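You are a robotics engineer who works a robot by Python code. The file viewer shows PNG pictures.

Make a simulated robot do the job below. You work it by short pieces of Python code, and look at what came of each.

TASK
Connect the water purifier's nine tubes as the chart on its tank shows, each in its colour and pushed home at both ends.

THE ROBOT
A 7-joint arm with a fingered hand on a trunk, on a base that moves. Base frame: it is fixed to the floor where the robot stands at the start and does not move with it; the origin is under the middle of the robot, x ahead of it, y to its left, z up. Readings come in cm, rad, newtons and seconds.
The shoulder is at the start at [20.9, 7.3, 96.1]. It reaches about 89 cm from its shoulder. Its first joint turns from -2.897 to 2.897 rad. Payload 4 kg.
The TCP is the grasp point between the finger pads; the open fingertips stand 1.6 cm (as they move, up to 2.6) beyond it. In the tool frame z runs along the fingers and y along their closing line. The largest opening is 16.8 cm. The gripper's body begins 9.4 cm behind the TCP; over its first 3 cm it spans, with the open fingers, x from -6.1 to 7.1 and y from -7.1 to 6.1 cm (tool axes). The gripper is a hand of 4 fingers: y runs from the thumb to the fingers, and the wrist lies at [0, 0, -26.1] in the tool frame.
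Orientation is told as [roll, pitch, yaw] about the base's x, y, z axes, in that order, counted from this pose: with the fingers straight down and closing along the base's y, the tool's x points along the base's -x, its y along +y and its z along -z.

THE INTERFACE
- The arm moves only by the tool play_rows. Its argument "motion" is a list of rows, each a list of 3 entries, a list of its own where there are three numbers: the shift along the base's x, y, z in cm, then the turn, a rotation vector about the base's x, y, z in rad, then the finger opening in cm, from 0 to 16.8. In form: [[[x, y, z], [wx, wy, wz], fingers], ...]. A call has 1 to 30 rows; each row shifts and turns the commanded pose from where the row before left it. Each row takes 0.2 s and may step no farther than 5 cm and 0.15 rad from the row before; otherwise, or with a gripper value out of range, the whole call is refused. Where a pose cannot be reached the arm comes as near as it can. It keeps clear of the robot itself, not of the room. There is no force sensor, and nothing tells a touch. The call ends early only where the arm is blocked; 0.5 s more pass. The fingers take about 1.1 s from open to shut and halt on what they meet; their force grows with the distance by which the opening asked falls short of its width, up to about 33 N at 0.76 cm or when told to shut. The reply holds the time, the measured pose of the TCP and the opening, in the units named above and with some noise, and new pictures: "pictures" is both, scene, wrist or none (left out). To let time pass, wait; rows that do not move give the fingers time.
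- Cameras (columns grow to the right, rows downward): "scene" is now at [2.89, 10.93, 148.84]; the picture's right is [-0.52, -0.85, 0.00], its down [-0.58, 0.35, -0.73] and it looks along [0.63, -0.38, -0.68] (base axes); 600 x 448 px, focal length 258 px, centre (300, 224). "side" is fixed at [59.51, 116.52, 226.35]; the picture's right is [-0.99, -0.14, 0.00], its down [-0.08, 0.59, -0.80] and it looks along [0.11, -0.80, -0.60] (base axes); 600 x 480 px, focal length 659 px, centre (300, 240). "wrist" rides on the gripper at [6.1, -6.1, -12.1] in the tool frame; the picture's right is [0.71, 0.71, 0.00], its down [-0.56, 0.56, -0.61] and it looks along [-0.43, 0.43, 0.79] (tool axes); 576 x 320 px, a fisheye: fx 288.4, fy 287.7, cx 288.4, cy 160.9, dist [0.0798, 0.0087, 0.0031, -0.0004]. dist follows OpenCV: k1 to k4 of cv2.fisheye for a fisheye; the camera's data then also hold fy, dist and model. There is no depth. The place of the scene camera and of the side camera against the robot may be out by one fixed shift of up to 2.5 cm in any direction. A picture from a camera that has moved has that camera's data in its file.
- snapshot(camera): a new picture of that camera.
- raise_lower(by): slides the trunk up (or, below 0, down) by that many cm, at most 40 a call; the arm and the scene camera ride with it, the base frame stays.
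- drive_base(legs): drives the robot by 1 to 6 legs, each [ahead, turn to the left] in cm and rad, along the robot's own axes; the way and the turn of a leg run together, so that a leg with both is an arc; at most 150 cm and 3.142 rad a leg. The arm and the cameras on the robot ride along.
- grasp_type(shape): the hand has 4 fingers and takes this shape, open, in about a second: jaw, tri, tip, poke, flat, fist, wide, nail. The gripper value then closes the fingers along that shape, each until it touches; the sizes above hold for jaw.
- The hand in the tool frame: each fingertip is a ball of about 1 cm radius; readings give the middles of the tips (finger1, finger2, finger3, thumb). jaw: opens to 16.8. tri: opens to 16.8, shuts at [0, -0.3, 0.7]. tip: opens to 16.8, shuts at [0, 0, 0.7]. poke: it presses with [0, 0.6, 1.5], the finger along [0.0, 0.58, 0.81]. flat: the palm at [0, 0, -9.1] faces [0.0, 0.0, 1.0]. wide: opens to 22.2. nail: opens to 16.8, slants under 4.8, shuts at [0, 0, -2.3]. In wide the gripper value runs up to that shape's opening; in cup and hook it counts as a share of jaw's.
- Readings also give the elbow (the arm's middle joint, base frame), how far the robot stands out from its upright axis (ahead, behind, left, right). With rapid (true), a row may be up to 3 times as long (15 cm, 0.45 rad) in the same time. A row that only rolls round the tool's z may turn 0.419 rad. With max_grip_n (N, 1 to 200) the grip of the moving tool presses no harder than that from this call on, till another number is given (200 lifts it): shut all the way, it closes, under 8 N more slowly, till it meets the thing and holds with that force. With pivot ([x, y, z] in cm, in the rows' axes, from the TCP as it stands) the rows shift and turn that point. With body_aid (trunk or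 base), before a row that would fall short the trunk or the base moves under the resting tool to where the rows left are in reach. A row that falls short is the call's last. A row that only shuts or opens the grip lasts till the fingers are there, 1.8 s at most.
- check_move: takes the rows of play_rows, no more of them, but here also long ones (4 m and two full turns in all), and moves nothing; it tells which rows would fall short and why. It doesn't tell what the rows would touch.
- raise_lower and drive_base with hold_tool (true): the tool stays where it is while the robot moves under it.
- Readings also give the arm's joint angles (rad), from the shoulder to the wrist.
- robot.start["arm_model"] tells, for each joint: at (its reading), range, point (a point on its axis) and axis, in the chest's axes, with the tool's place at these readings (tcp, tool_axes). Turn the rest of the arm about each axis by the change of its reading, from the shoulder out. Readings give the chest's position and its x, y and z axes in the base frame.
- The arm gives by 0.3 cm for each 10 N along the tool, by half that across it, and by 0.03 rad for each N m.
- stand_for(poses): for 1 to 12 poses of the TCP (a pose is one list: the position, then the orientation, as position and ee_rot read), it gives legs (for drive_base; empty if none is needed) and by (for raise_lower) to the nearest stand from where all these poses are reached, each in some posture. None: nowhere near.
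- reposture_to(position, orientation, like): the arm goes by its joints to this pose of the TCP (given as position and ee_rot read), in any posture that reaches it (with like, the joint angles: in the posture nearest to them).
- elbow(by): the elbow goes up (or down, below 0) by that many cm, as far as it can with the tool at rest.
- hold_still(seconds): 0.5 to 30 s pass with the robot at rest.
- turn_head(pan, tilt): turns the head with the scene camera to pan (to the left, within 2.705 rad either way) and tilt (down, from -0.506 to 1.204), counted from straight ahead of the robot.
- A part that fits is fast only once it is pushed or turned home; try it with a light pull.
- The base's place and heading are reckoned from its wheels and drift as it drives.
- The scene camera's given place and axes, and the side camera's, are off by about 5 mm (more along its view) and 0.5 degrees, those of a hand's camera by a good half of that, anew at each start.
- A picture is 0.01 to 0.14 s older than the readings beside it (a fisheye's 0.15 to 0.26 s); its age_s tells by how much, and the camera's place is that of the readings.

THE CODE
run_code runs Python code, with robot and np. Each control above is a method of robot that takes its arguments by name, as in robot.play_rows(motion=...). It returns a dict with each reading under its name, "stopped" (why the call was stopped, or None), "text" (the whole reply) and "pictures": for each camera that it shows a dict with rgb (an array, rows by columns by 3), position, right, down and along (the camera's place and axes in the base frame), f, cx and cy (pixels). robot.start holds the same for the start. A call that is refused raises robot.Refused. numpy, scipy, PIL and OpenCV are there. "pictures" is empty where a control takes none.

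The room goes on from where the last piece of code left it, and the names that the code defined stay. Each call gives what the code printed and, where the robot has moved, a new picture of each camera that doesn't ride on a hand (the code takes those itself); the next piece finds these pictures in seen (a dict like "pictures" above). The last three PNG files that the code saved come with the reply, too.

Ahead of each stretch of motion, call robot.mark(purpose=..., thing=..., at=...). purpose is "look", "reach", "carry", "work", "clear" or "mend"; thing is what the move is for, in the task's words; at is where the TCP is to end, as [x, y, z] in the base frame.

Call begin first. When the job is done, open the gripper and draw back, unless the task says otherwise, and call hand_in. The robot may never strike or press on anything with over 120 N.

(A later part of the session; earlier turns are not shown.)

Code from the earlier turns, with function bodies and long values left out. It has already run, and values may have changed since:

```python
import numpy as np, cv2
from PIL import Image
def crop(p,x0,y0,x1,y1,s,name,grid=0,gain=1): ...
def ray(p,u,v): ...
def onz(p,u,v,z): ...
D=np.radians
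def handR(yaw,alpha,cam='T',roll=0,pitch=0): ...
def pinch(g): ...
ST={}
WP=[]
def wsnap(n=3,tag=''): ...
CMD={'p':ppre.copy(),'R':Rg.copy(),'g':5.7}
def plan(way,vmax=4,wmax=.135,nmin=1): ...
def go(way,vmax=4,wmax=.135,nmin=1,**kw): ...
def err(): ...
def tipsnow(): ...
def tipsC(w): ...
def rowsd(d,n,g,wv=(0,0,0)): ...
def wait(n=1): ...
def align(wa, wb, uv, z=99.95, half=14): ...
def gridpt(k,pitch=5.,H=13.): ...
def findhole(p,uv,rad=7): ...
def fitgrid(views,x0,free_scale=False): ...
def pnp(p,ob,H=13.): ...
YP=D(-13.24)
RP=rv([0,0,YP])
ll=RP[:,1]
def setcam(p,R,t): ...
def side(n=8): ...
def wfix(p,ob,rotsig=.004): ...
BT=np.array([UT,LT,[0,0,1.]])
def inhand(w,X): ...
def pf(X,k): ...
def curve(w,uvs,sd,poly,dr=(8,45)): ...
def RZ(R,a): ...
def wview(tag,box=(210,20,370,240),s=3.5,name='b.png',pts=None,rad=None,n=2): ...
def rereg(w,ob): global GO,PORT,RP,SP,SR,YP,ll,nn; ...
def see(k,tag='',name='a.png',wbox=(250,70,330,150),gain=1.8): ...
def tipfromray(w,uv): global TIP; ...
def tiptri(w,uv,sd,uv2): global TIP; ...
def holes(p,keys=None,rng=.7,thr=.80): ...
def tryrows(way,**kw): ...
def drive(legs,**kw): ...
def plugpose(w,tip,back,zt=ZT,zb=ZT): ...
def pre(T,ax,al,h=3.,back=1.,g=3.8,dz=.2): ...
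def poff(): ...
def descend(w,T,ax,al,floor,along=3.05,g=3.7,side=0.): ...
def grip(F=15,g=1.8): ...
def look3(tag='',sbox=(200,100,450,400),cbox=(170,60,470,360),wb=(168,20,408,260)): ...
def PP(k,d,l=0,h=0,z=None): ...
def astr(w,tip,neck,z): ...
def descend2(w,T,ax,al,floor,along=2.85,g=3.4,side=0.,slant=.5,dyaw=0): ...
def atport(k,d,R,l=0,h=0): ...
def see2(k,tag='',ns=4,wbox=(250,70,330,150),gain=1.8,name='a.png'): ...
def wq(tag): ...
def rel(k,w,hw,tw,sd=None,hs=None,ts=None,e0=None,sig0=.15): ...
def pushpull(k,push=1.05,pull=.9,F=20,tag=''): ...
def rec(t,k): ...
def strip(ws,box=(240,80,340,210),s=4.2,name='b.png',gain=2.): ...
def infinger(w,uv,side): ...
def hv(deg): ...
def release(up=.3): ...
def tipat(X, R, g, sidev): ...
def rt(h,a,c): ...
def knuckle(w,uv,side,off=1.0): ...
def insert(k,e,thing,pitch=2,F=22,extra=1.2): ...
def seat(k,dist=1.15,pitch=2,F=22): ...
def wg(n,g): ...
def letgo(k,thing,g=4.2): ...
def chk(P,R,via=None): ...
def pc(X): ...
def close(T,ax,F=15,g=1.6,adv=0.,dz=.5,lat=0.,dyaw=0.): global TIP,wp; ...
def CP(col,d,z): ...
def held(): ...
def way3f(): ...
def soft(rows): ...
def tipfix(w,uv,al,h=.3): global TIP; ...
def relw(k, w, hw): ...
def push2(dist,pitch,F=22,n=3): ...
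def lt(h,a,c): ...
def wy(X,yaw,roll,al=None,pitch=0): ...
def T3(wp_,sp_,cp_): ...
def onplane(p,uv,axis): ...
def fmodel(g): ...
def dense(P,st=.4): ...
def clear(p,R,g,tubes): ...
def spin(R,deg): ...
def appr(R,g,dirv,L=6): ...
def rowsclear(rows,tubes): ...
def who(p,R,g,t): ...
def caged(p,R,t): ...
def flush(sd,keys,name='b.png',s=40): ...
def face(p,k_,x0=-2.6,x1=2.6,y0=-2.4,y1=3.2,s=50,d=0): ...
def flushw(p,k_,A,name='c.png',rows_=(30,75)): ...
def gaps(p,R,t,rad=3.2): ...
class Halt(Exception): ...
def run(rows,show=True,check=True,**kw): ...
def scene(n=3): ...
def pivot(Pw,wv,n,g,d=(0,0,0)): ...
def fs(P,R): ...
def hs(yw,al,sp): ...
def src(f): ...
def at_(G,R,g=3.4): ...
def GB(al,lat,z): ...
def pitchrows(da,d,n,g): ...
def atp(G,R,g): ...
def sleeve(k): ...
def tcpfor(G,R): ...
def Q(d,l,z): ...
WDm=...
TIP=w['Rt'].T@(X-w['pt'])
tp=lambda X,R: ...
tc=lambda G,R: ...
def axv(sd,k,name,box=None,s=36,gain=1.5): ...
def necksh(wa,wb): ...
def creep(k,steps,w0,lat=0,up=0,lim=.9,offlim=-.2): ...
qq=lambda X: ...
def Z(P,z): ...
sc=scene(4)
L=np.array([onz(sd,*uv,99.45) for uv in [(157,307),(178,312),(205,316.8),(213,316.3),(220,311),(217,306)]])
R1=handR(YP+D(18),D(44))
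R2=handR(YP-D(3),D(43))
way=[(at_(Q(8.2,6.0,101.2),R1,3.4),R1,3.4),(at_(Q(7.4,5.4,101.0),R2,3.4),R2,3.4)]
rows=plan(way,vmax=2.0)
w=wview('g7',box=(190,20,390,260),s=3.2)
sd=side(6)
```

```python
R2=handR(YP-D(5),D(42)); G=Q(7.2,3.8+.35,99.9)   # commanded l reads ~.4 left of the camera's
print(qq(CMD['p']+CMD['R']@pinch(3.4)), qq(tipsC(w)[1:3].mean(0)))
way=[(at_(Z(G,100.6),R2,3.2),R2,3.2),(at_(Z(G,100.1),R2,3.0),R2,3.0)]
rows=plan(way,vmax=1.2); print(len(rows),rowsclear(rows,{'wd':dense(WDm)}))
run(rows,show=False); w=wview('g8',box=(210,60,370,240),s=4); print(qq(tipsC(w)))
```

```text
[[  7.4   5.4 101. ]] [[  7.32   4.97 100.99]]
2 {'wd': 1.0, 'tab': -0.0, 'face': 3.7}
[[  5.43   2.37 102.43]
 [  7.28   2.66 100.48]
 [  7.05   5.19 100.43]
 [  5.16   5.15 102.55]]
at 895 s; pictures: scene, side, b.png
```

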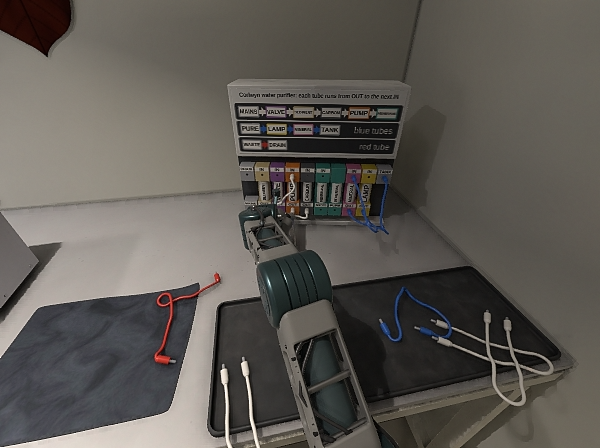

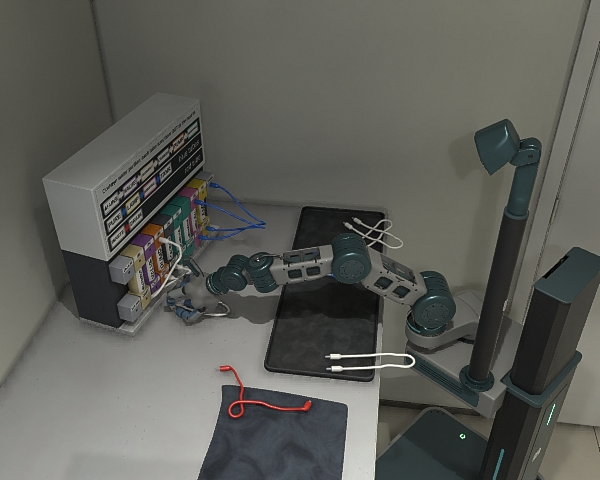

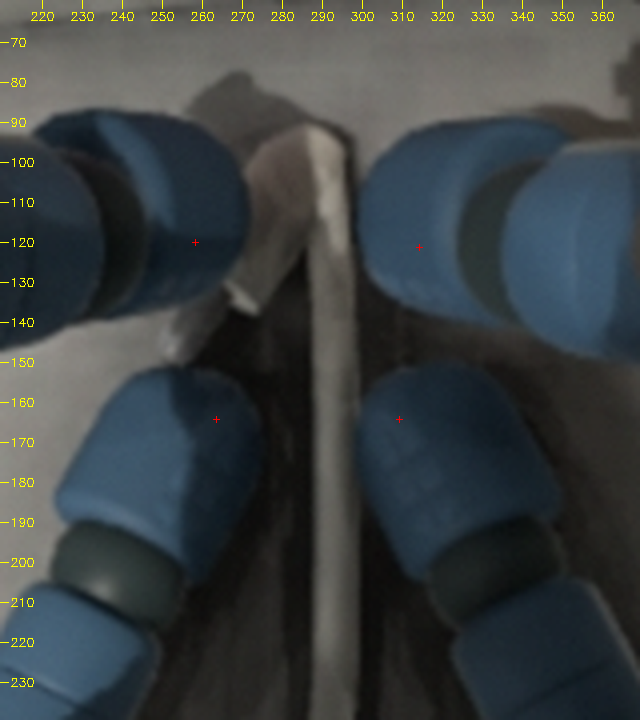

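```python
d=at_(Z(G-.25*ll,99.87),R2,.5)-CMD['p']
run(rowsd(d*.5,1,2.0)+rowsd(d*.5,1,1.0)+wg(3,.5),max_grip_n=10,show=False,check=False); held(); w=wview('g9',box=(210,60,370,240),s=4); print(qq(tipsC(w)))
```

```text
t 901.7 d 1.78 g 1.09
[[  6.51   2.81 101.26]
 [  7.36   2.63  99.97]
 [  7.42   4.4  100.17]
 [  6.23   4.23 101.31]]
at 902 s; pictures: scene, side, b.png
```

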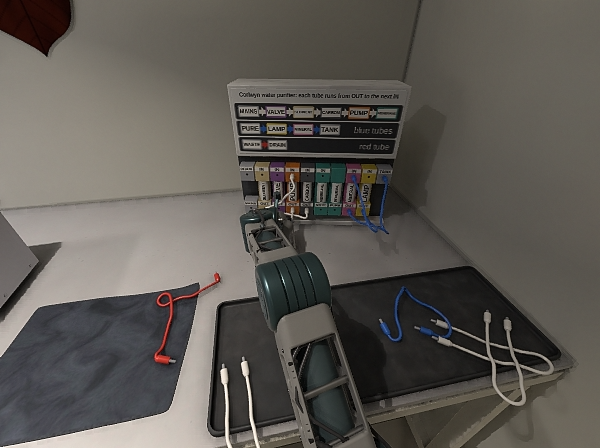

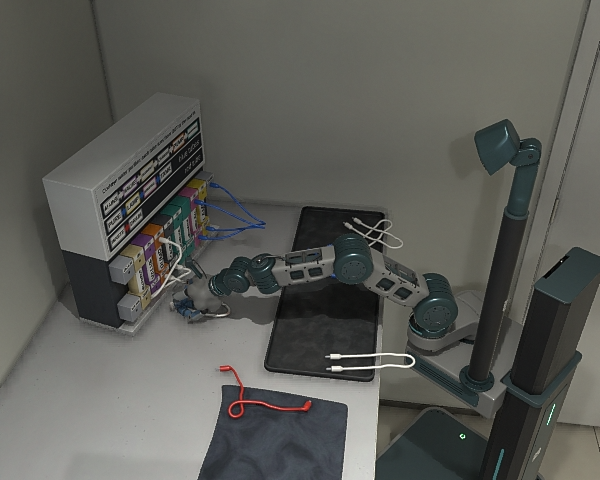

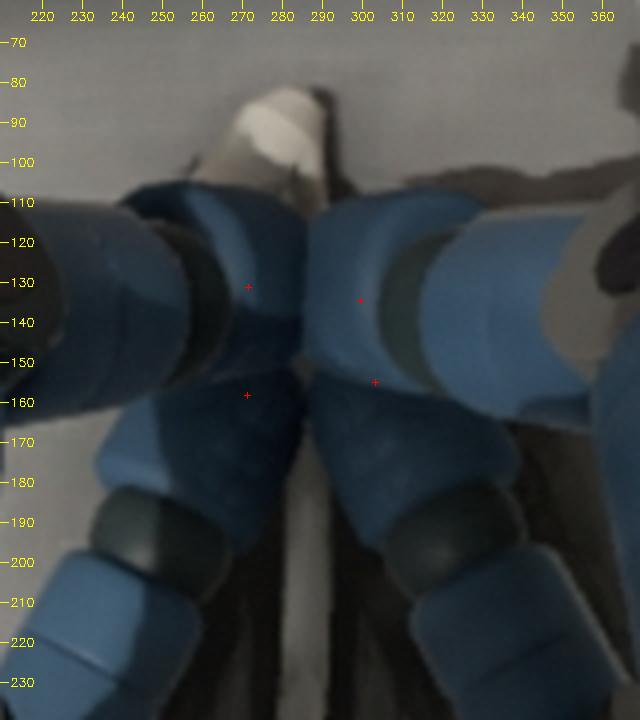

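```python
way=[]
for (d_,l_,z_,yw,al) in [(7.8,3.9,101.5,-3,42),(9.3,4.2,103.8,15,41),(10.5,4.0,105.2,38,40)]:
    R_=handR(YP+D(yw),D(al)); way.append((at_(Q(d_,l_,z_),R_,.5),R_,.5))
rows=plan(way,vmax=1.6); print(len(rows),rowsclear(rows,{'wd':dense(WDm)}))
run(rows,show=False); held(); w=wview('g10',box=(190,20,390,260),s=3.2); sd=side(6); crop(sd,140,240,280,345,6,'a.png',grid=10,gain=1.3)
```

```text
8 {'wd': 3.0, 'tab': 0.1, 'face': 5.1}
t 903.9 d 1.78 g 1.06
at 906 s; pictures: scene, side, b.png, a.png
```

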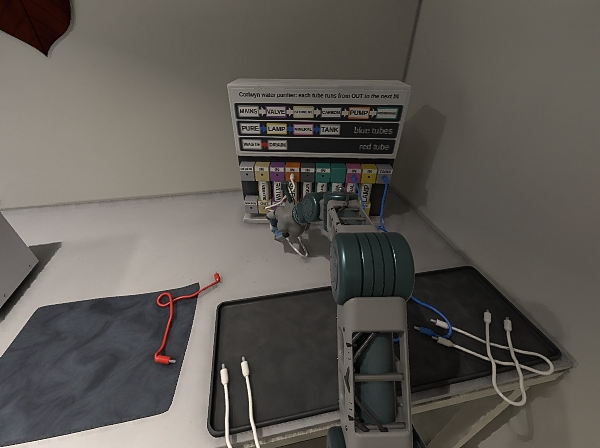

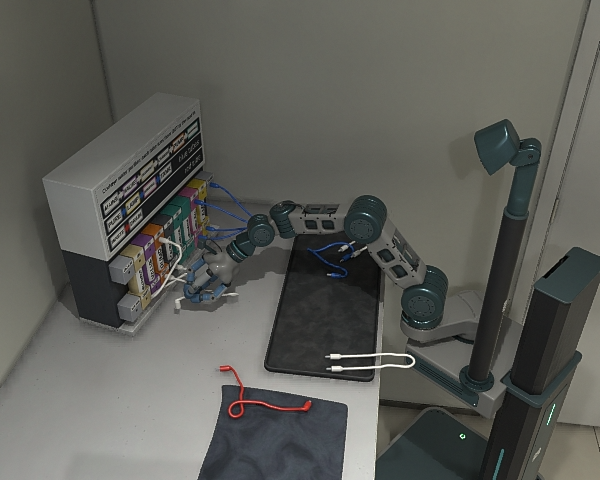

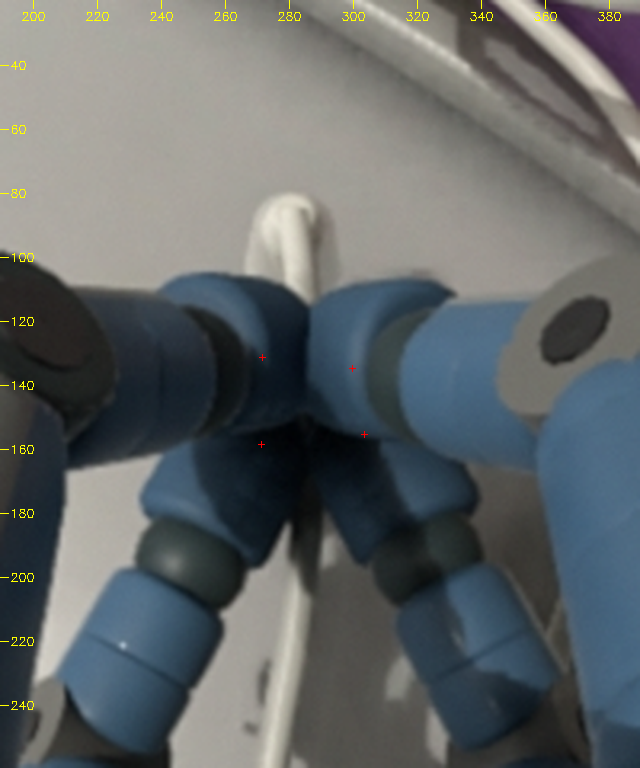

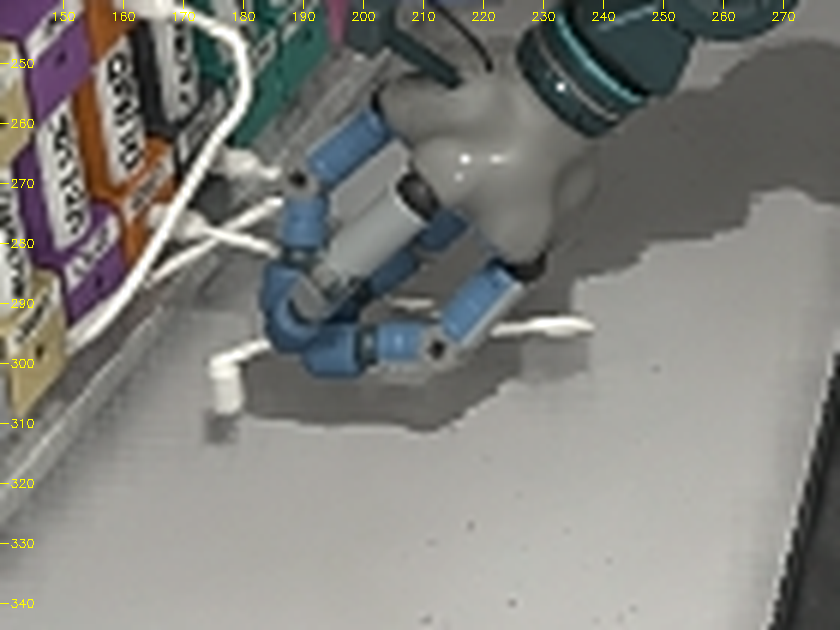

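```python
hd=42; bk=np.array([np.cos(D(hd)),-np.sin(D(hd))]); e=np.array([11.2,3.4]); s=e-4.1*bk; way=[]
for th,yw in [(0,40),(25,41),(50,42),(72,42),(90,42)]:
    p_=s+bk*4.1*np.sin(D(th)); z_=100.0+3.85*np.cos(D(th)); R_=handR(YP+D(yw),D(42)); way.append((at_(Q(p_[0],p_[1],z_),R_,.5),R_,.5))
rows=plan(way,vmax=1.5); print(len(rows),rowsclear(rows,{'wd':dense(WDm)}))
robot.mark(purpose='mend',thing='white tube PUMP OUT to MEMBRANE IN',at=list(way[-1][0]))
run(rows,show=False); held(); w=wview('g11',box=(190,0,390,240),s=3.2); sd=side(6); crop(sd,140,240,280,345,6,'a.png',grid=10,gain=1.3)
```

```text
8 {'wd': 1.3, 'tab': -0.1, 'face': 5.8}
t 908.0 d 1.78 g 1.06
at 908 s; pictures: scene, side, b.png, a.png
```

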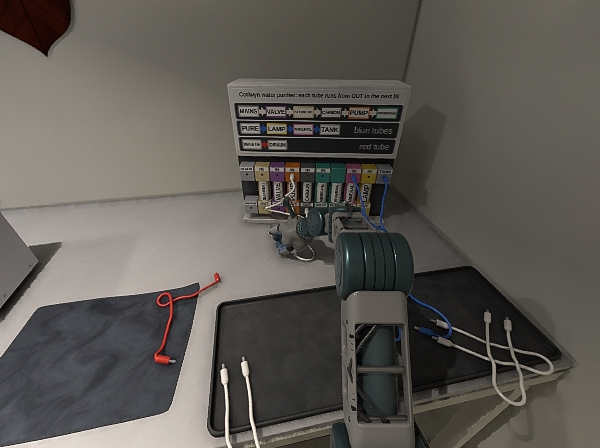

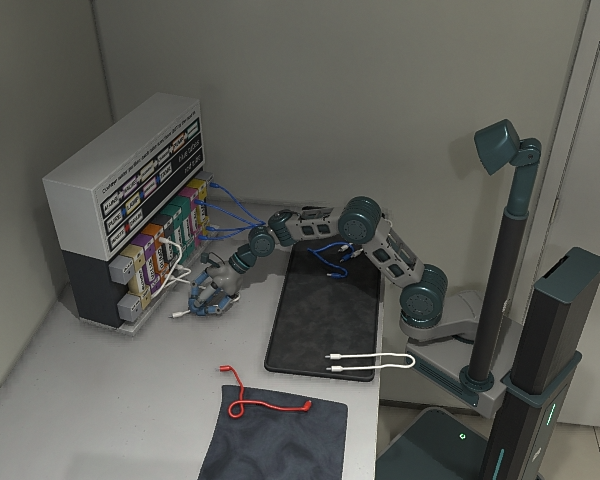

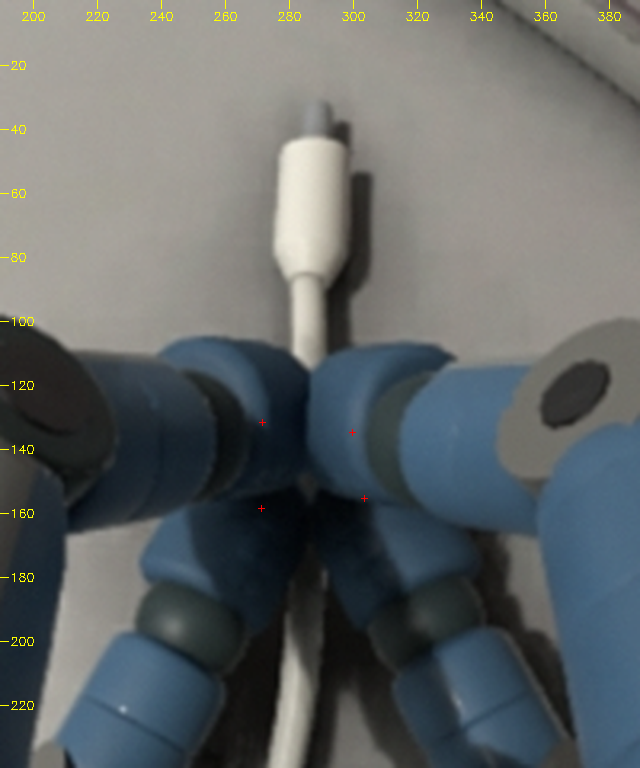

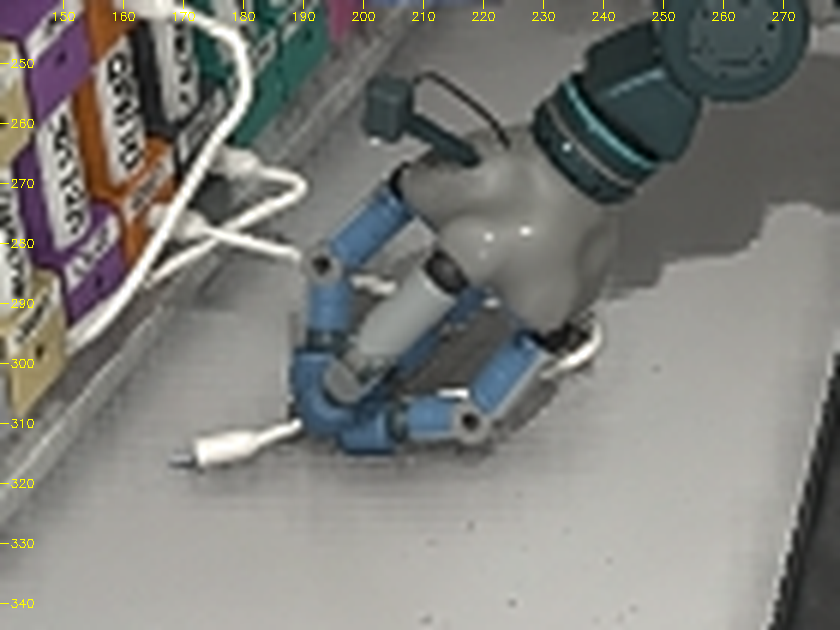

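```python
R_=CMD['R']; G=Q(11.2,3.4,100.15)
d=at_(G,R_,4.0)-CMD['p']
run(rowsd(d*.45,1,2.0)+rowsd(d*.55,1,4.0)+wg(1,4.0),show=False,check=False); w=wview('g12',box=(190,0,390,280),s=2.8); sd=side(6); crop(sd,140,240,280,345,6,'a.png',grid=10,gain=1.3); print(qq(tipsC(w)))
```

```text
[[  7.67   3.42 103.18]
 [  9.69   1.48 100.11]
 [ 12.57   4.63 100.14]
 [ 10.39   6.48 103.28]]
at 909 s; pictures: scene, side, b.png, a.png
```

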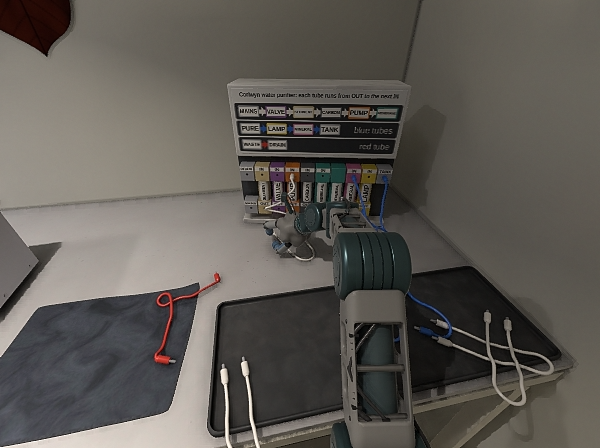

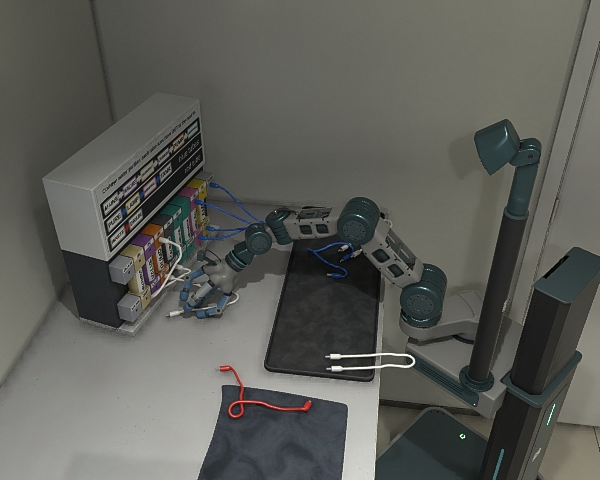

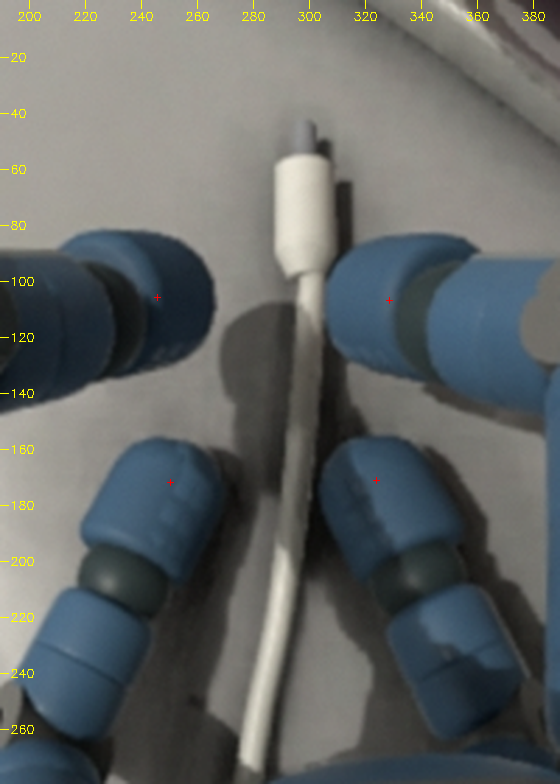

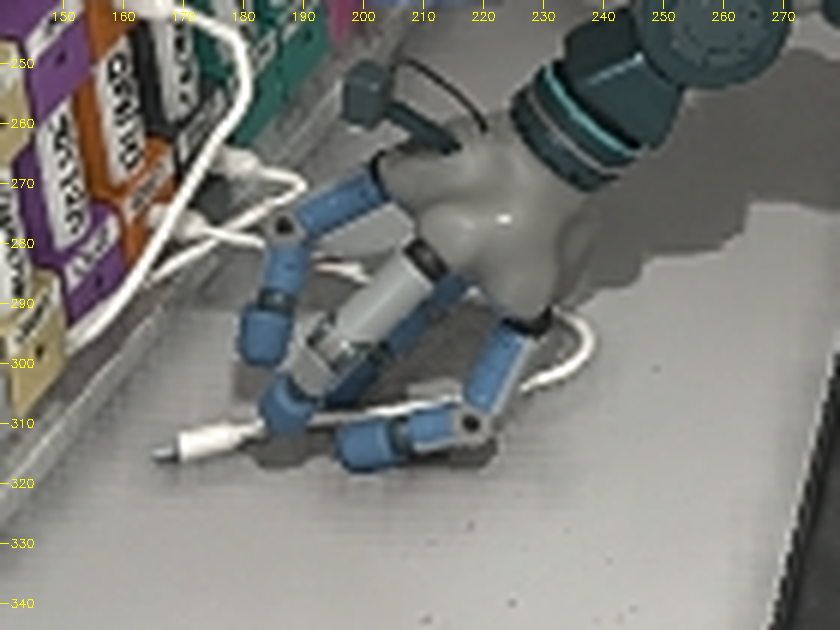

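```python
T,ax=plugpose(w,(298.5,43),(298,97),99.75,99.75); print(qq(T),np.degrees(np.arctan2(ax[1],ax[0])-YP))
sc=scene(4); crop(sc,250,195,340,275,9,'a.png',grid=10,gain=1.4); crop(w,200,0,576,320,2.6,'b.png',grid=20,gain=1.8)
print([ (x['tag'],x['st']['gripper_width']) for x in WP[-60:]])
```

```text
tip [111.67 -11.05  99.75] len 3.98 heading 27.2
[[ 4.12  8.34 99.75]] 40.80789904886716
[('low', 3.38), ('pinched', 2.94), ('b15', 2.94), ('pre t5', 2.95), ('near t5', 2.95), ('c1', 2.95), ('c2', 2.95), ('c3', 2.95), ('open t5', 4.37), ('c4', 4.37), ('d1', 3.38), ('d2', 3.38), ('d3', 0.54), ('d4', 0.6), ('d5a', 0.6), ('d5', 3.79), ('d6', 3.4), ('d7', 1.13), ('d8', 1.12), ('d9', 3.4), ('d10', 3.39), ('d11', 3.39), ('pinched', 2.79), ('d12', 2.79), ('pre t5', 2.79), ('e1', 2.79), ('in t5', 1.65), ('f1', 3.49), ('f2', 0.93), ('f3', 3.33), ('f4', 3.27), ('f5', 1.0), ('f6', 3.37), ('f7', 3.39), ('f8', 3.42), ('f9', 3.27), ('low', 3.39), ('pinched', 2.91), ('f10', 2.91), ('pre t5', 2.89), ('e2', 2.89), ('near t5', 2.74), ('e3', 2.74), ('near t5', 2.74), ('e4', 2.74), ('creep', 2.74), ('creep', 2.6), ('g1', 3.31), ('now', 3.31), ('g2', 3.31), ('g3', 0.31), ('g4', 0.42), ('g5', 3.0), ('g6', 3.0), ('g7', 3.35), ('g8', 3.05), ('g9', 1.09), ('g10', 1.06), ('g11', 1.06), ('g12', 3.89)]
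at 909 s; pictures: a.png, b.png
```

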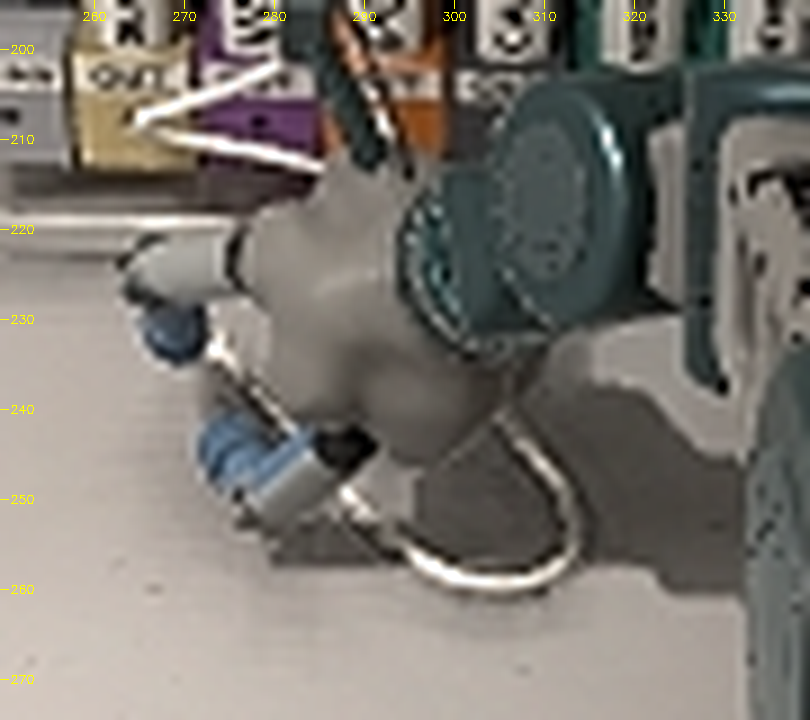

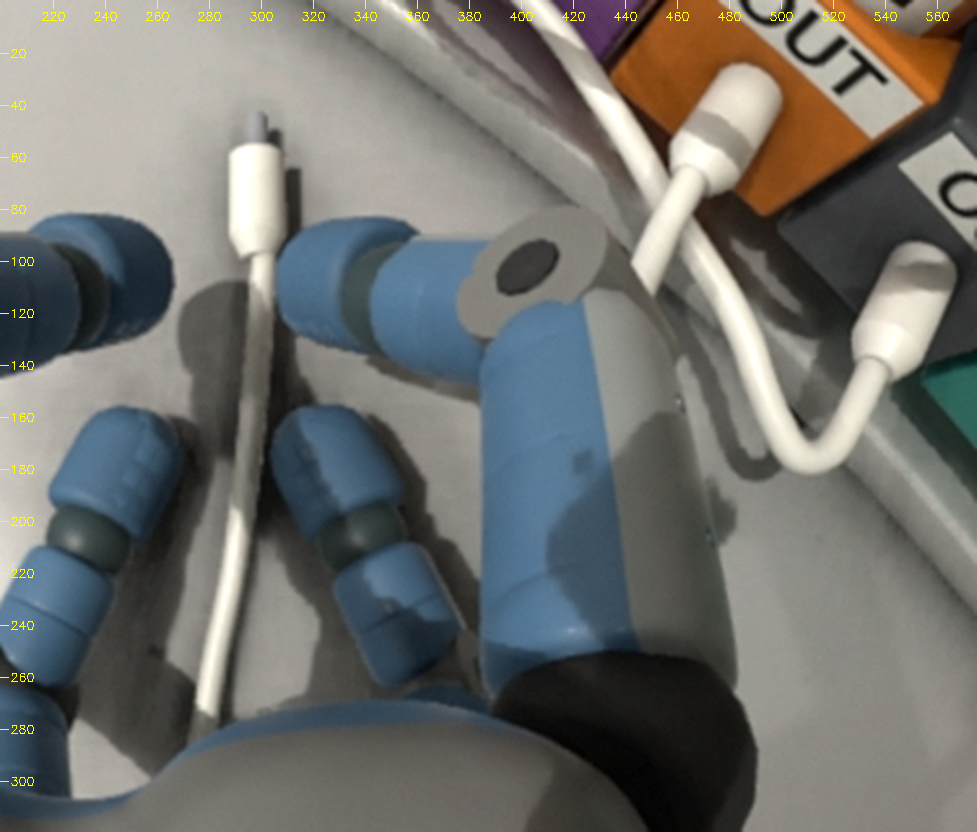

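```python
U=curve(sc,[(305.5,241),(310,246),(313,253),(310,258),(303,259.5),(296,257)],sd,[(215,288),(226,290),(232,291.3),(236.5,294),(237.5,298),(233,302),(226,304),(215,306.5)],dr=(50,120)); print(qq(U))
F1=curve(w,[(466,67),(456,88),(448,108)],sd,[(170,276.5),(175,278.5),(183,280.5),(193,284),(200,285.5)]); print(qq(F1))
pts,rr=fmodel(4.0); X=CMD['p']+pts@CMD['R'].T
FL=dense(np.vstack([F1,U[:2]])); dd=np.linalg.norm(X[:,None]-FL[None],axis=2)-rr[:,None]-.32; i,j=np.unravel_index(dd.argmin(),dd.shape); print(dd.min(),qq(X[i]),qq(FL[j]),rr[i])
for f_ in ([(193,284)],[(200,285.5)]):
    o,d=ray(sd,*f_[0]); print(qq(np.array([o+d*(z-o[2])/d[2] for z in (101,102,103,104)])))
```

```text
[[ 12.62  -5.07 101.52]
 [ 13.27  -6.59  99.98]
 [ 15.86  -7.6   99.27]
 [ 18.62  -6.64  99.62]
 [ 17.21  -4.43  97.56]
 [ 18.8   -2.26 100.04]]
[[  2.37  -0.45 105.63]
 [  3.49  -0.69 105.3 ]
 [  4.5   -0.98 105.06]]
0.10325426310444469 [[ 12.09  -2.96 101.78]] [[ 11.56  -4.54 101.98]] 1.25
[[  5.73  -4.76 101.  ]
 [  6.38  -3.75 102.  ]
 [  7.02  -2.75 103.  ]
 [  7.67  -1.74 104.  ]]
[[  7.93  -4.89 101.  ]
 [  8.56  -3.88 102.  ]
 [  9.19  -2.88 103.  ]
 [  9.81  -1.87 104.  ]]
at 909 s; pictures: none, as the robot has not moved
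```

```python
lv=np.array([-ax[1],ax[0],0]); hd=np.arctan2(ax[1],ax[0]); Ra=handR(hd-D(3),D(39))
G=Z(T-5.4*ax+.25*lv,100.6); print(qq(G))
way=[(at_(Z(T-7.6*ax+.1*lv,100.6),CMD['R'],4.0),CMD['R'],4.0),(at_(G,Ra,4.0),Ra,4.0)]
rows=plan(way,vmax=1.3); print(len(rows),rowsclear(rows,{'wd':dense(WDm)}))
robot.mark(purpose='reach',thing='plug of the white tube for MEMBRANE IN',at=list(way[-1][0]))
run(rows,show=False); w=wview('g13',box=(190,20,390,280),s=3); sd=side(6); crop(sd,140,240,280,345,6,'a.png',grid=10,gain=1.3); print(qq(tipsC(w)))
```

```text
[[  8.37   5.   100.6 ]]
4 {'wd': 1.4, 'tab': 0.1, 'face': 4.0}
[[  5.07   4.56 103.79]
 [  7.23   3.   100.64]
 [  9.76   6.29 100.53]
 [  7.59   7.92 103.77]]
at 910 s; pictures: scene, side, b.png, a.png
```

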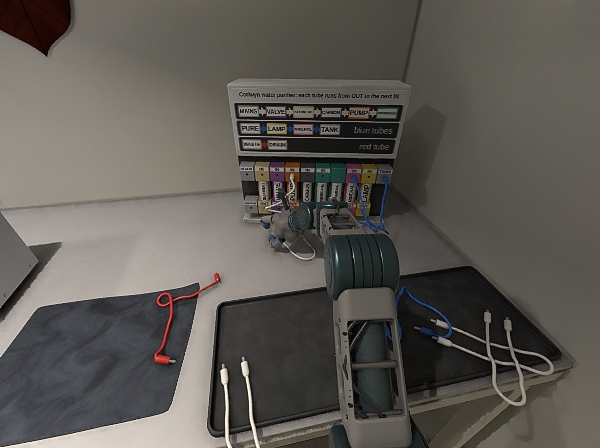

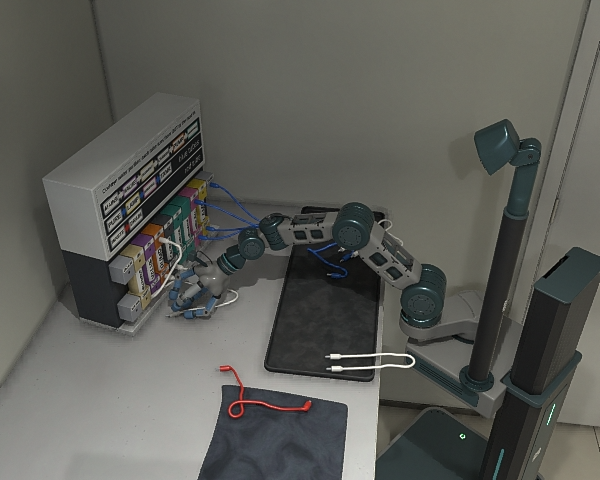

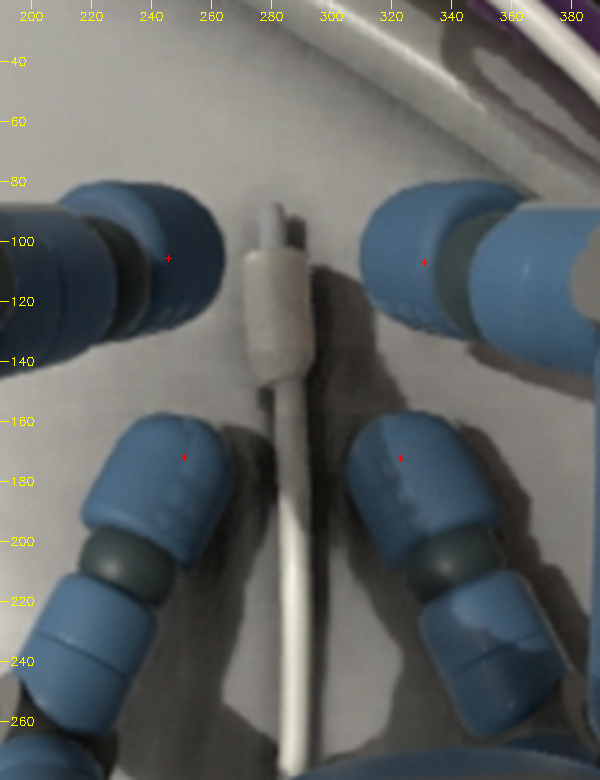

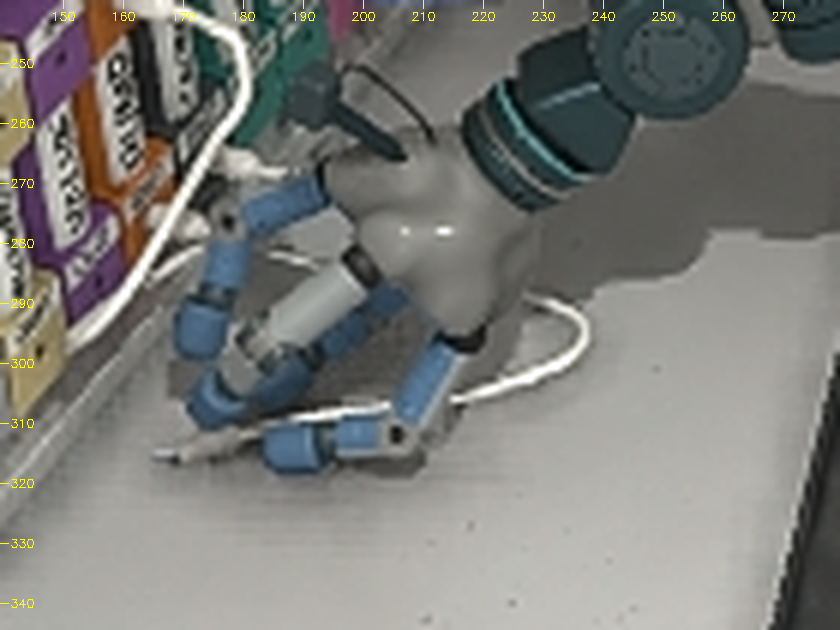

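```python
T,ax=plugpose(w,(280.3,87),(285,146),99.75,99.75); print(qq(T),np.degrees(np.arctan2(ax[1],ax[0])-YP))
lows=[x for x in WP if x['tag']=='low'][-3:]
for x in lows:
    N_=onz(x,287,185,99.75); m=tipsC(x)[1:3].mean(0); z=x['Rt'][:,2]; h=z.copy(); h[2]=0; h/=np.linalg.norm(h); print('neck-tips along',round((N_-m)@h,2),'tips z',m[2].round(2),'alpha',np.degrees(np.arcsin(-z[2])).round(1),x['st']['gripper_width'])
off=tipsC(w)[1:3].mean(0)-(CMD['p']+CMD['R']@pinch(4.0)); print('off',off@RP)
lv=np.array([-ax[1],ax[0],0]); hd=np.arctan2(ax[1],ax[0]); Ra=handR(hd,D(36))
for al in (3.0,3.3):
    G=Z(T-al*ax,100.0); print(clear(at_(G,Ra,3.4),Ra,3.4,{'wd':dense(WDm),'fl':FL}))
```

```text
tip [111.7  -10.8   99.75] len 4.07 heading 29.0
[[ 4.16  8.59 99.75]] 42.54809772358086
neck-tips along -0.92 tips z 99.94 alpha 38.9 3.38
neck-tips along -0.87 tips z 100.1 alpha 36.1 3.39
off [-0.12 -0.36 -0.02]
{'wd': 0.1, 'fl': 0.6, 'tab': -0.1, 'face': 2.5}
{'wd': 0.3, 'fl': 0.6, 'tab': -0.1, 'face': 2.7}
at 910 s; pictures: none, as the robot has not moved
```

```python
G=Z(T-3.15*ax-[off[0],off[1],0],100.0)
way=[(at_(Z(G-.6*ax,100.5),Ra,3.7),Ra,3.4),(at_(G,Ra,3.4),Ra,3.4)]
rows=plan(way,vmax=1.2); rows=[[a,b,3.4] for a,b,c in rows]; print(len(rows))
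run(rows+wg(1,3.4),show=False); w=wview('low',box=(220,80,360,240),s=4.5); print(qq(tipsC(w)),ST['gripper_width'])
```

```text
4
[[  3.33   6.49 103.07]
 [  4.93   5.13 100.09]
 [  7.49   7.82 100.06]
 [  5.83   9.35 103.12]] 3.39
at 912 s; pictures: scene, side, b.png
```

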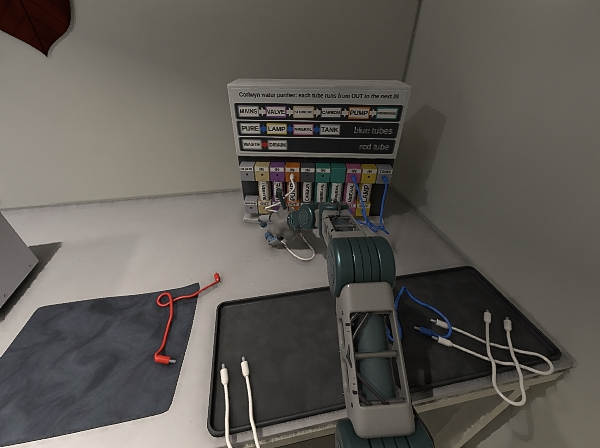

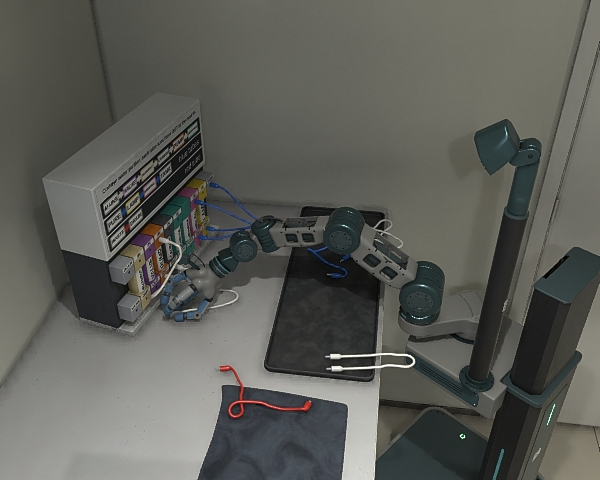

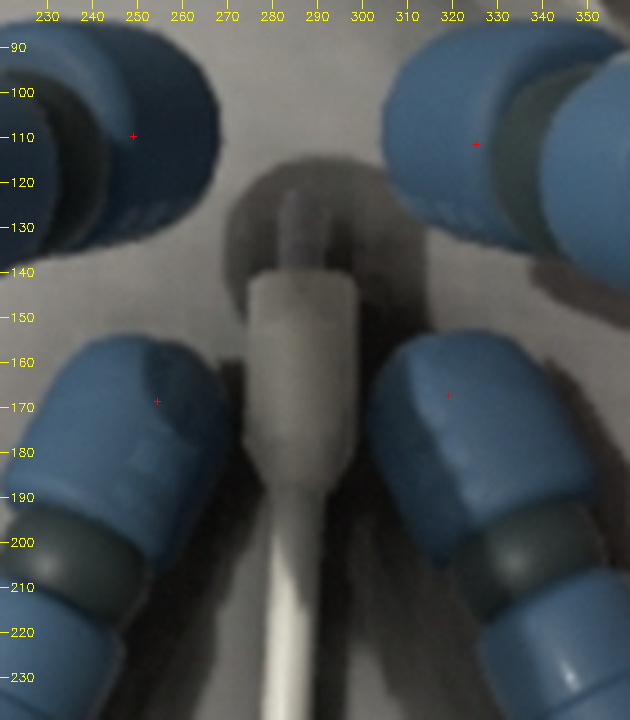

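```python
T,ax=plugpose(w,(286.8,121.5),(286,188),99.75,99.75)
axh=close(T,ax,F=15,g=1.5,dz=.6,adv=-.1); held()
w=wview('g14',box=(240,80,335,220),s=5,pts=[wp['pt']+wp['Rt']@TIP],rad=[.25]); print(qq(tipsC(w)))
```

```text
tip [111.87 -10.9   99.75] len 4.15 heading 28.3
along 3.08 h 0.43 g 2.74 [[0.57, -0.5, 0.0], [-1.2, -1.22, 0.34], [-1.28, 1.32, 0.41], [0.96, 0.96, 0.09]] TIP [0.34 0.02 3.04] [286.94 114.77]
t 912.4 d 2.54 g 2.74
[[  5.36   6.61 101.88]
 [  5.45   5.57 100.24]
 [  7.16   7.45 100.14]
 [  6.12   7.9  102.14]]
at 913 s; pictures: scene, side, b.png
```

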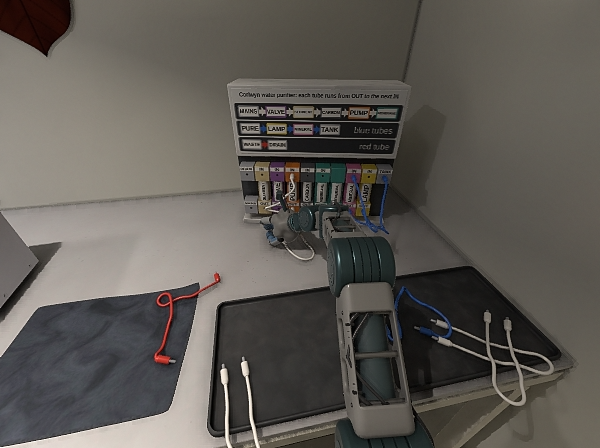

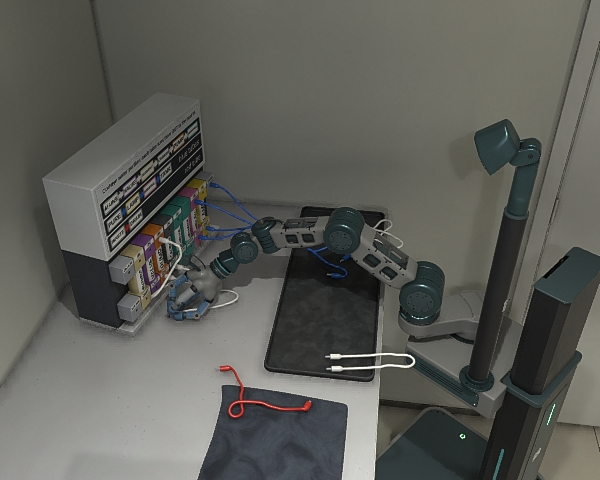

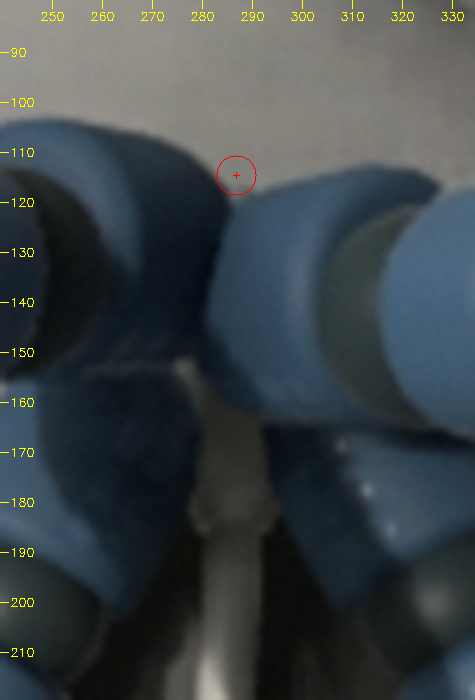

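```python
for i,x in enumerate(WP):
    if x['tag']=='pinched':
        f=np.array(x['st']['fingertips']); tz=tipsC(x)[:,2]; z=x['Rt'][:,2]
        print(i,x['st']['t'],'al',np.degrees(np.arcsin(-z[2])).round(1),'z',tz[1:3].round(2),'d',np.linalg.norm(f[1]-f[2]).round(2),(f@BT.T).round(2).tolist(),[y['tag'] for y in WP[i+1:i+8]])
idx=[i for i,x in enumerate(WP) if x['tag']=='pinched'][-9:]
im=np.hstack([np.array(Image.fromarray(np.clip(WP[i+1]['rgb'][95:205,262:312]*2.,0,255).astype(np.uint8)).resize((50*3,110*3),Image.LANCZOS)) for i in idx]); Image.fromarray(im).save('a.png')
```

```text
36 116.1 al 35.1 z [100.11 100.1 ] d 2.48 [[0.56, -0.53, -0.05], [-1.38, -1.24, 0.49], [-1.34, 1.24, 0.57], [0.84, 0.83, 0.23]] ['lifted', 'after drive2', 'pre t3', 'near t3', 'in t3', 'home t3', 'pull t3']
58 225.3 al 40.7 z [100.65 100.58] d 2.42 [[0.48, -0.49, 0.29], [-1.18, -1.18, 0.72], [-1.34, 1.24, 0.65], [0.73, 0.8, 0.36]] ['x', 'lift', 'lift2', 'front', 'lay', 'over bl2b again', 'astride']
66 250.2 al 42.0 z [100.02 100.03] d 2.86 [[1.11, -1.01, 0.23], [-1.41, -1.43, 0.41], [-1.44, 1.44, 0.39], [1.28, 1.36, 0.25]] ['lifted', 'hang', 'over bl2b again', 'astride', 'pinched', 'half', 'hang']
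71 265.1 al 41.1 z [100.07 100.12] d 2.44 [[0.31, -0.41, -0.3], [-1.2, -1.21, 0.46], [-1.27, 1.22, 0.3], [0.76, 0.81, 0.02]] ['half', 'hang', 'laid', 'pre b8', 'near b8', 'after drop', 'over']
80 297.9 al 38.1 z [100.04 100.04] d 2.67 [[0.83, -0.65, -0.04], [-1.32, -1.38, 0.39], [-1.32, 1.29, 0.39], [1.12, 1.15, 0.25]] ['near b8', 'in b8', 'push b8', 'pull b8', 'pull2 b8', 'beside', 'nudged']
90 326.1 al 35.0 z [99.92 99.99] d 2.63 [[0.41, -0.45, -0.13], [-1.33, -1.3, 0.42], [-1.22, 1.32, 0.44], [0.91, 0.96, 0.16]] ['near b8', 'in b8', 'push b8', 'push2 b8', 'pull b8', 'open b8', 'open b8']
100 344.0 al 35.3 z [100.07 100.03] d 2.57 [[0.57, -0.56, -0.06], [-1.24, -1.29, 0.41], [-1.27, 1.29, 0.43], [0.94, 0.9, 0.08]] ['near t7', 'in t7', 'push t7', 'push2 t7', 'pull t7', 'open t7', 'open t7']
111 366.0 al 38.9 z [100.6  100.67] d 2.61 [[1.12, -1.09, 0.29], [-1.33, -1.34, 0.36], [-1.2, 1.26, 0.41], [1.27, 1.22, 0.41]] ['hang', 'over bl3a', 'astride', 'pinched', 'hang', 'look', 'over']
115 376.0 al 36.8 z [100.44 100.53] d 2.55 [[0.57, -0.47, -0.25], [-1.27, -1.33, 0.38], [-1.24, 1.22, 0.26], [0.88, 0.98, 0.09]] ['hang', 'look', 'over', 'astride', 'pinched', 'back', 'near b7']
120 385.9 al 40.3 z [100.07 100.06] d 2.57 [[0.57, -0.57, -0.13], [-1.21, -1.29, 0.4], [-1.24, 1.27, 0.37], [0.93, 0.96, 0.12]] ['back', 'near b7', 'in b7', 'look', 'over', 'astride', 'pinched']
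127 399.5 al 40.1 z [100.08 100.1 ] d 2.55 [[0.52, -0.49, -0.16], [-1.3, -1.2, 0.43], [-1.36, 1.34, 0.31], [0.87, 0.94, 0.12]] ['near b7', 'unrolled', 'now', 'left', 'in b7', 'push b7', 'regrip b7']
146 428.9 al 35.2 z [100.01 100.08] d 2.48 [[0.53, -0.5, -0.06], [-1.33, -1.26, 0.42], [-1.23, 1.22, 0.43], [0.98, 0.91, 0.21]] ['t9', 'chk', 'pre4', 'around', 'closed', 'lifted', 't9']
181 507.6 al 51.9 z [100.67 100.62] d 2.09 [[0.56, -0.53, 0.28], [-0.99, -1.02, 0.53], [-1.07, 1.07, 0.52], [0.65, 0.72, 0.3]] ['astride', 'astride', 'pinched', 'tipped', 'set', 'swept', 'eased']
184 511.2 al 41.1 z [100.55 100.61] d 2.39 [[0.52, -0.56, 0.31], [-1.2, -1.2, 0.55], [-1.1, 1.18, 0.56], [0.76, 0.76, 0.26]] ['tipped', 'set', 'swept', 'eased', 'w1 above', 'w1', 'w1']
205 569.4 al 35.6 z [100.53 100.49] d 2.33 [[0.83, -0.78, 0.52], [-1.15, -1.16, 0.64], [-1.2, 1.17, 0.64], [1.03, 1.04, 0.51]] ['B lifted', 'miss', 'astrideB', 'astrideB', 'down', 'pinched', 'B lifted']
211 578.9 al 36.0 z [100.21 100.15] d 2.47 [[0.61, -0.58, -0.1], [-1.23, -1.24, 0.4], [-1.34, 1.22, 0.34], [0.8, 0.9, 0.22]] ['B lifted', 'near b3', 'in b3', 'in b3', 'in b3 look', 'deeper b3', 'in b3 look']
278 676.6 al 36.3 z [100.17 100.11] d 2.38 [[0.49, -0.52, 0.0], [-1.2, -1.18, 0.36], [-1.24, 1.2, 0.38], [0.86, 0.81, 0.18]] ['a22', 'a23', 'pre t5', 'b1', 'pre t5 b', 'b2', 'pre t5 c']
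301 731.9 al 39.1 z [100.11 100.04] d 2.51 [[0.43, -0.43, -0.12], [-1.22, -1.27, 0.42], [-1.32, 1.24, 0.41], [1.01, 0.98, 0.11]] ['b15', 'pre t5', 'near t5', 'c1', 'c2', 'c3', 'open t5']
322 808.4 al 36.7 z [100.06 100.21] d 2.54 [[0.57, -0.62, -0.12], [-1.34, -1.36, 0.46], [-1.22, 1.17, 0.36], [0.89, 0.96, 0.07]] ['d12', 'pre t5', 'e1', 'in t5', 'f1', 'f2', 'f3']
337 852.3 al 36.2 z [100.06  99.98] d 2.58 [[0.48, -0.62, -0.16], [-1.2, -1.29, 0.3], [-1.28, 1.29, 0.33], [0.93, 0.86, 0.12]] ['f10', 'pre t5', 'e2', 'near t5', 'e3', 'near t5', 'e4']
362 912.4 al 36.2 z [100.23 100.13] d 2.54 [[0.57, -0.5, 0.0], [-1.2, -1.22, 0.34], [-1.28, 1.32, 0.41], [0.96, 0.96, 0.09]] ['g14']
at 913 s; pictures: a.png
```

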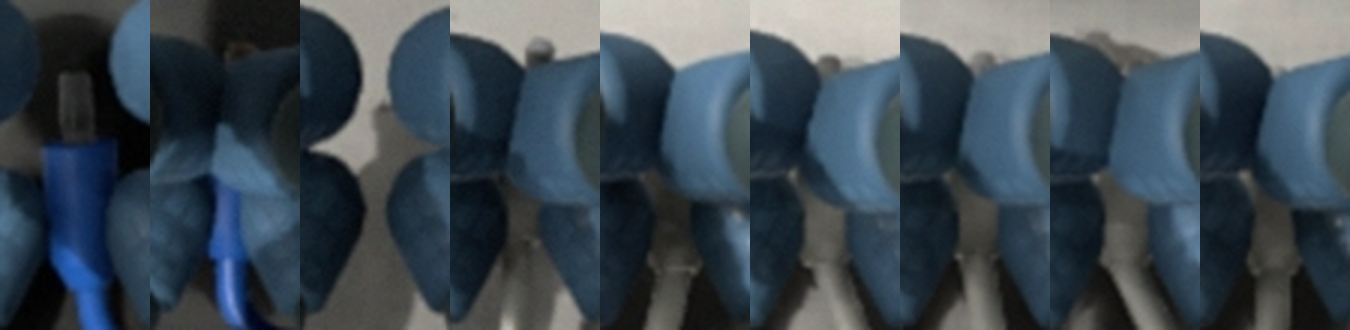

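```python
run(rowsd([0,0,-.3],1,1.5)+wait(1),show=False,check=False); held()
w=wview('g15',box=(240,80,335,220),s=5,pts=[wp['pt']+wp['Rt']@TIP],rad=[.25]); print(qq(tipsC(w)),(np.array(ST['fingertips'])@BT.T).round(2).tolist(),w['pt']-CMD['p'])
```

```text
t 915.7 d 2.51 g 2.65
[[  5.58   6.51 101.7 ]
 [  5.49   5.5  100.17]
 [  7.11   7.41 100.07]
 [  6.17   7.83 102.07]] [[0.4, -0.41, -0.06], [-1.2, -1.22, 0.34], [-1.23, 1.29, 0.47], [0.96, 0.96, 0.09]] [-0.03 -0.41  0.34]
at 916 s; pictures: scene, side, b.png
```

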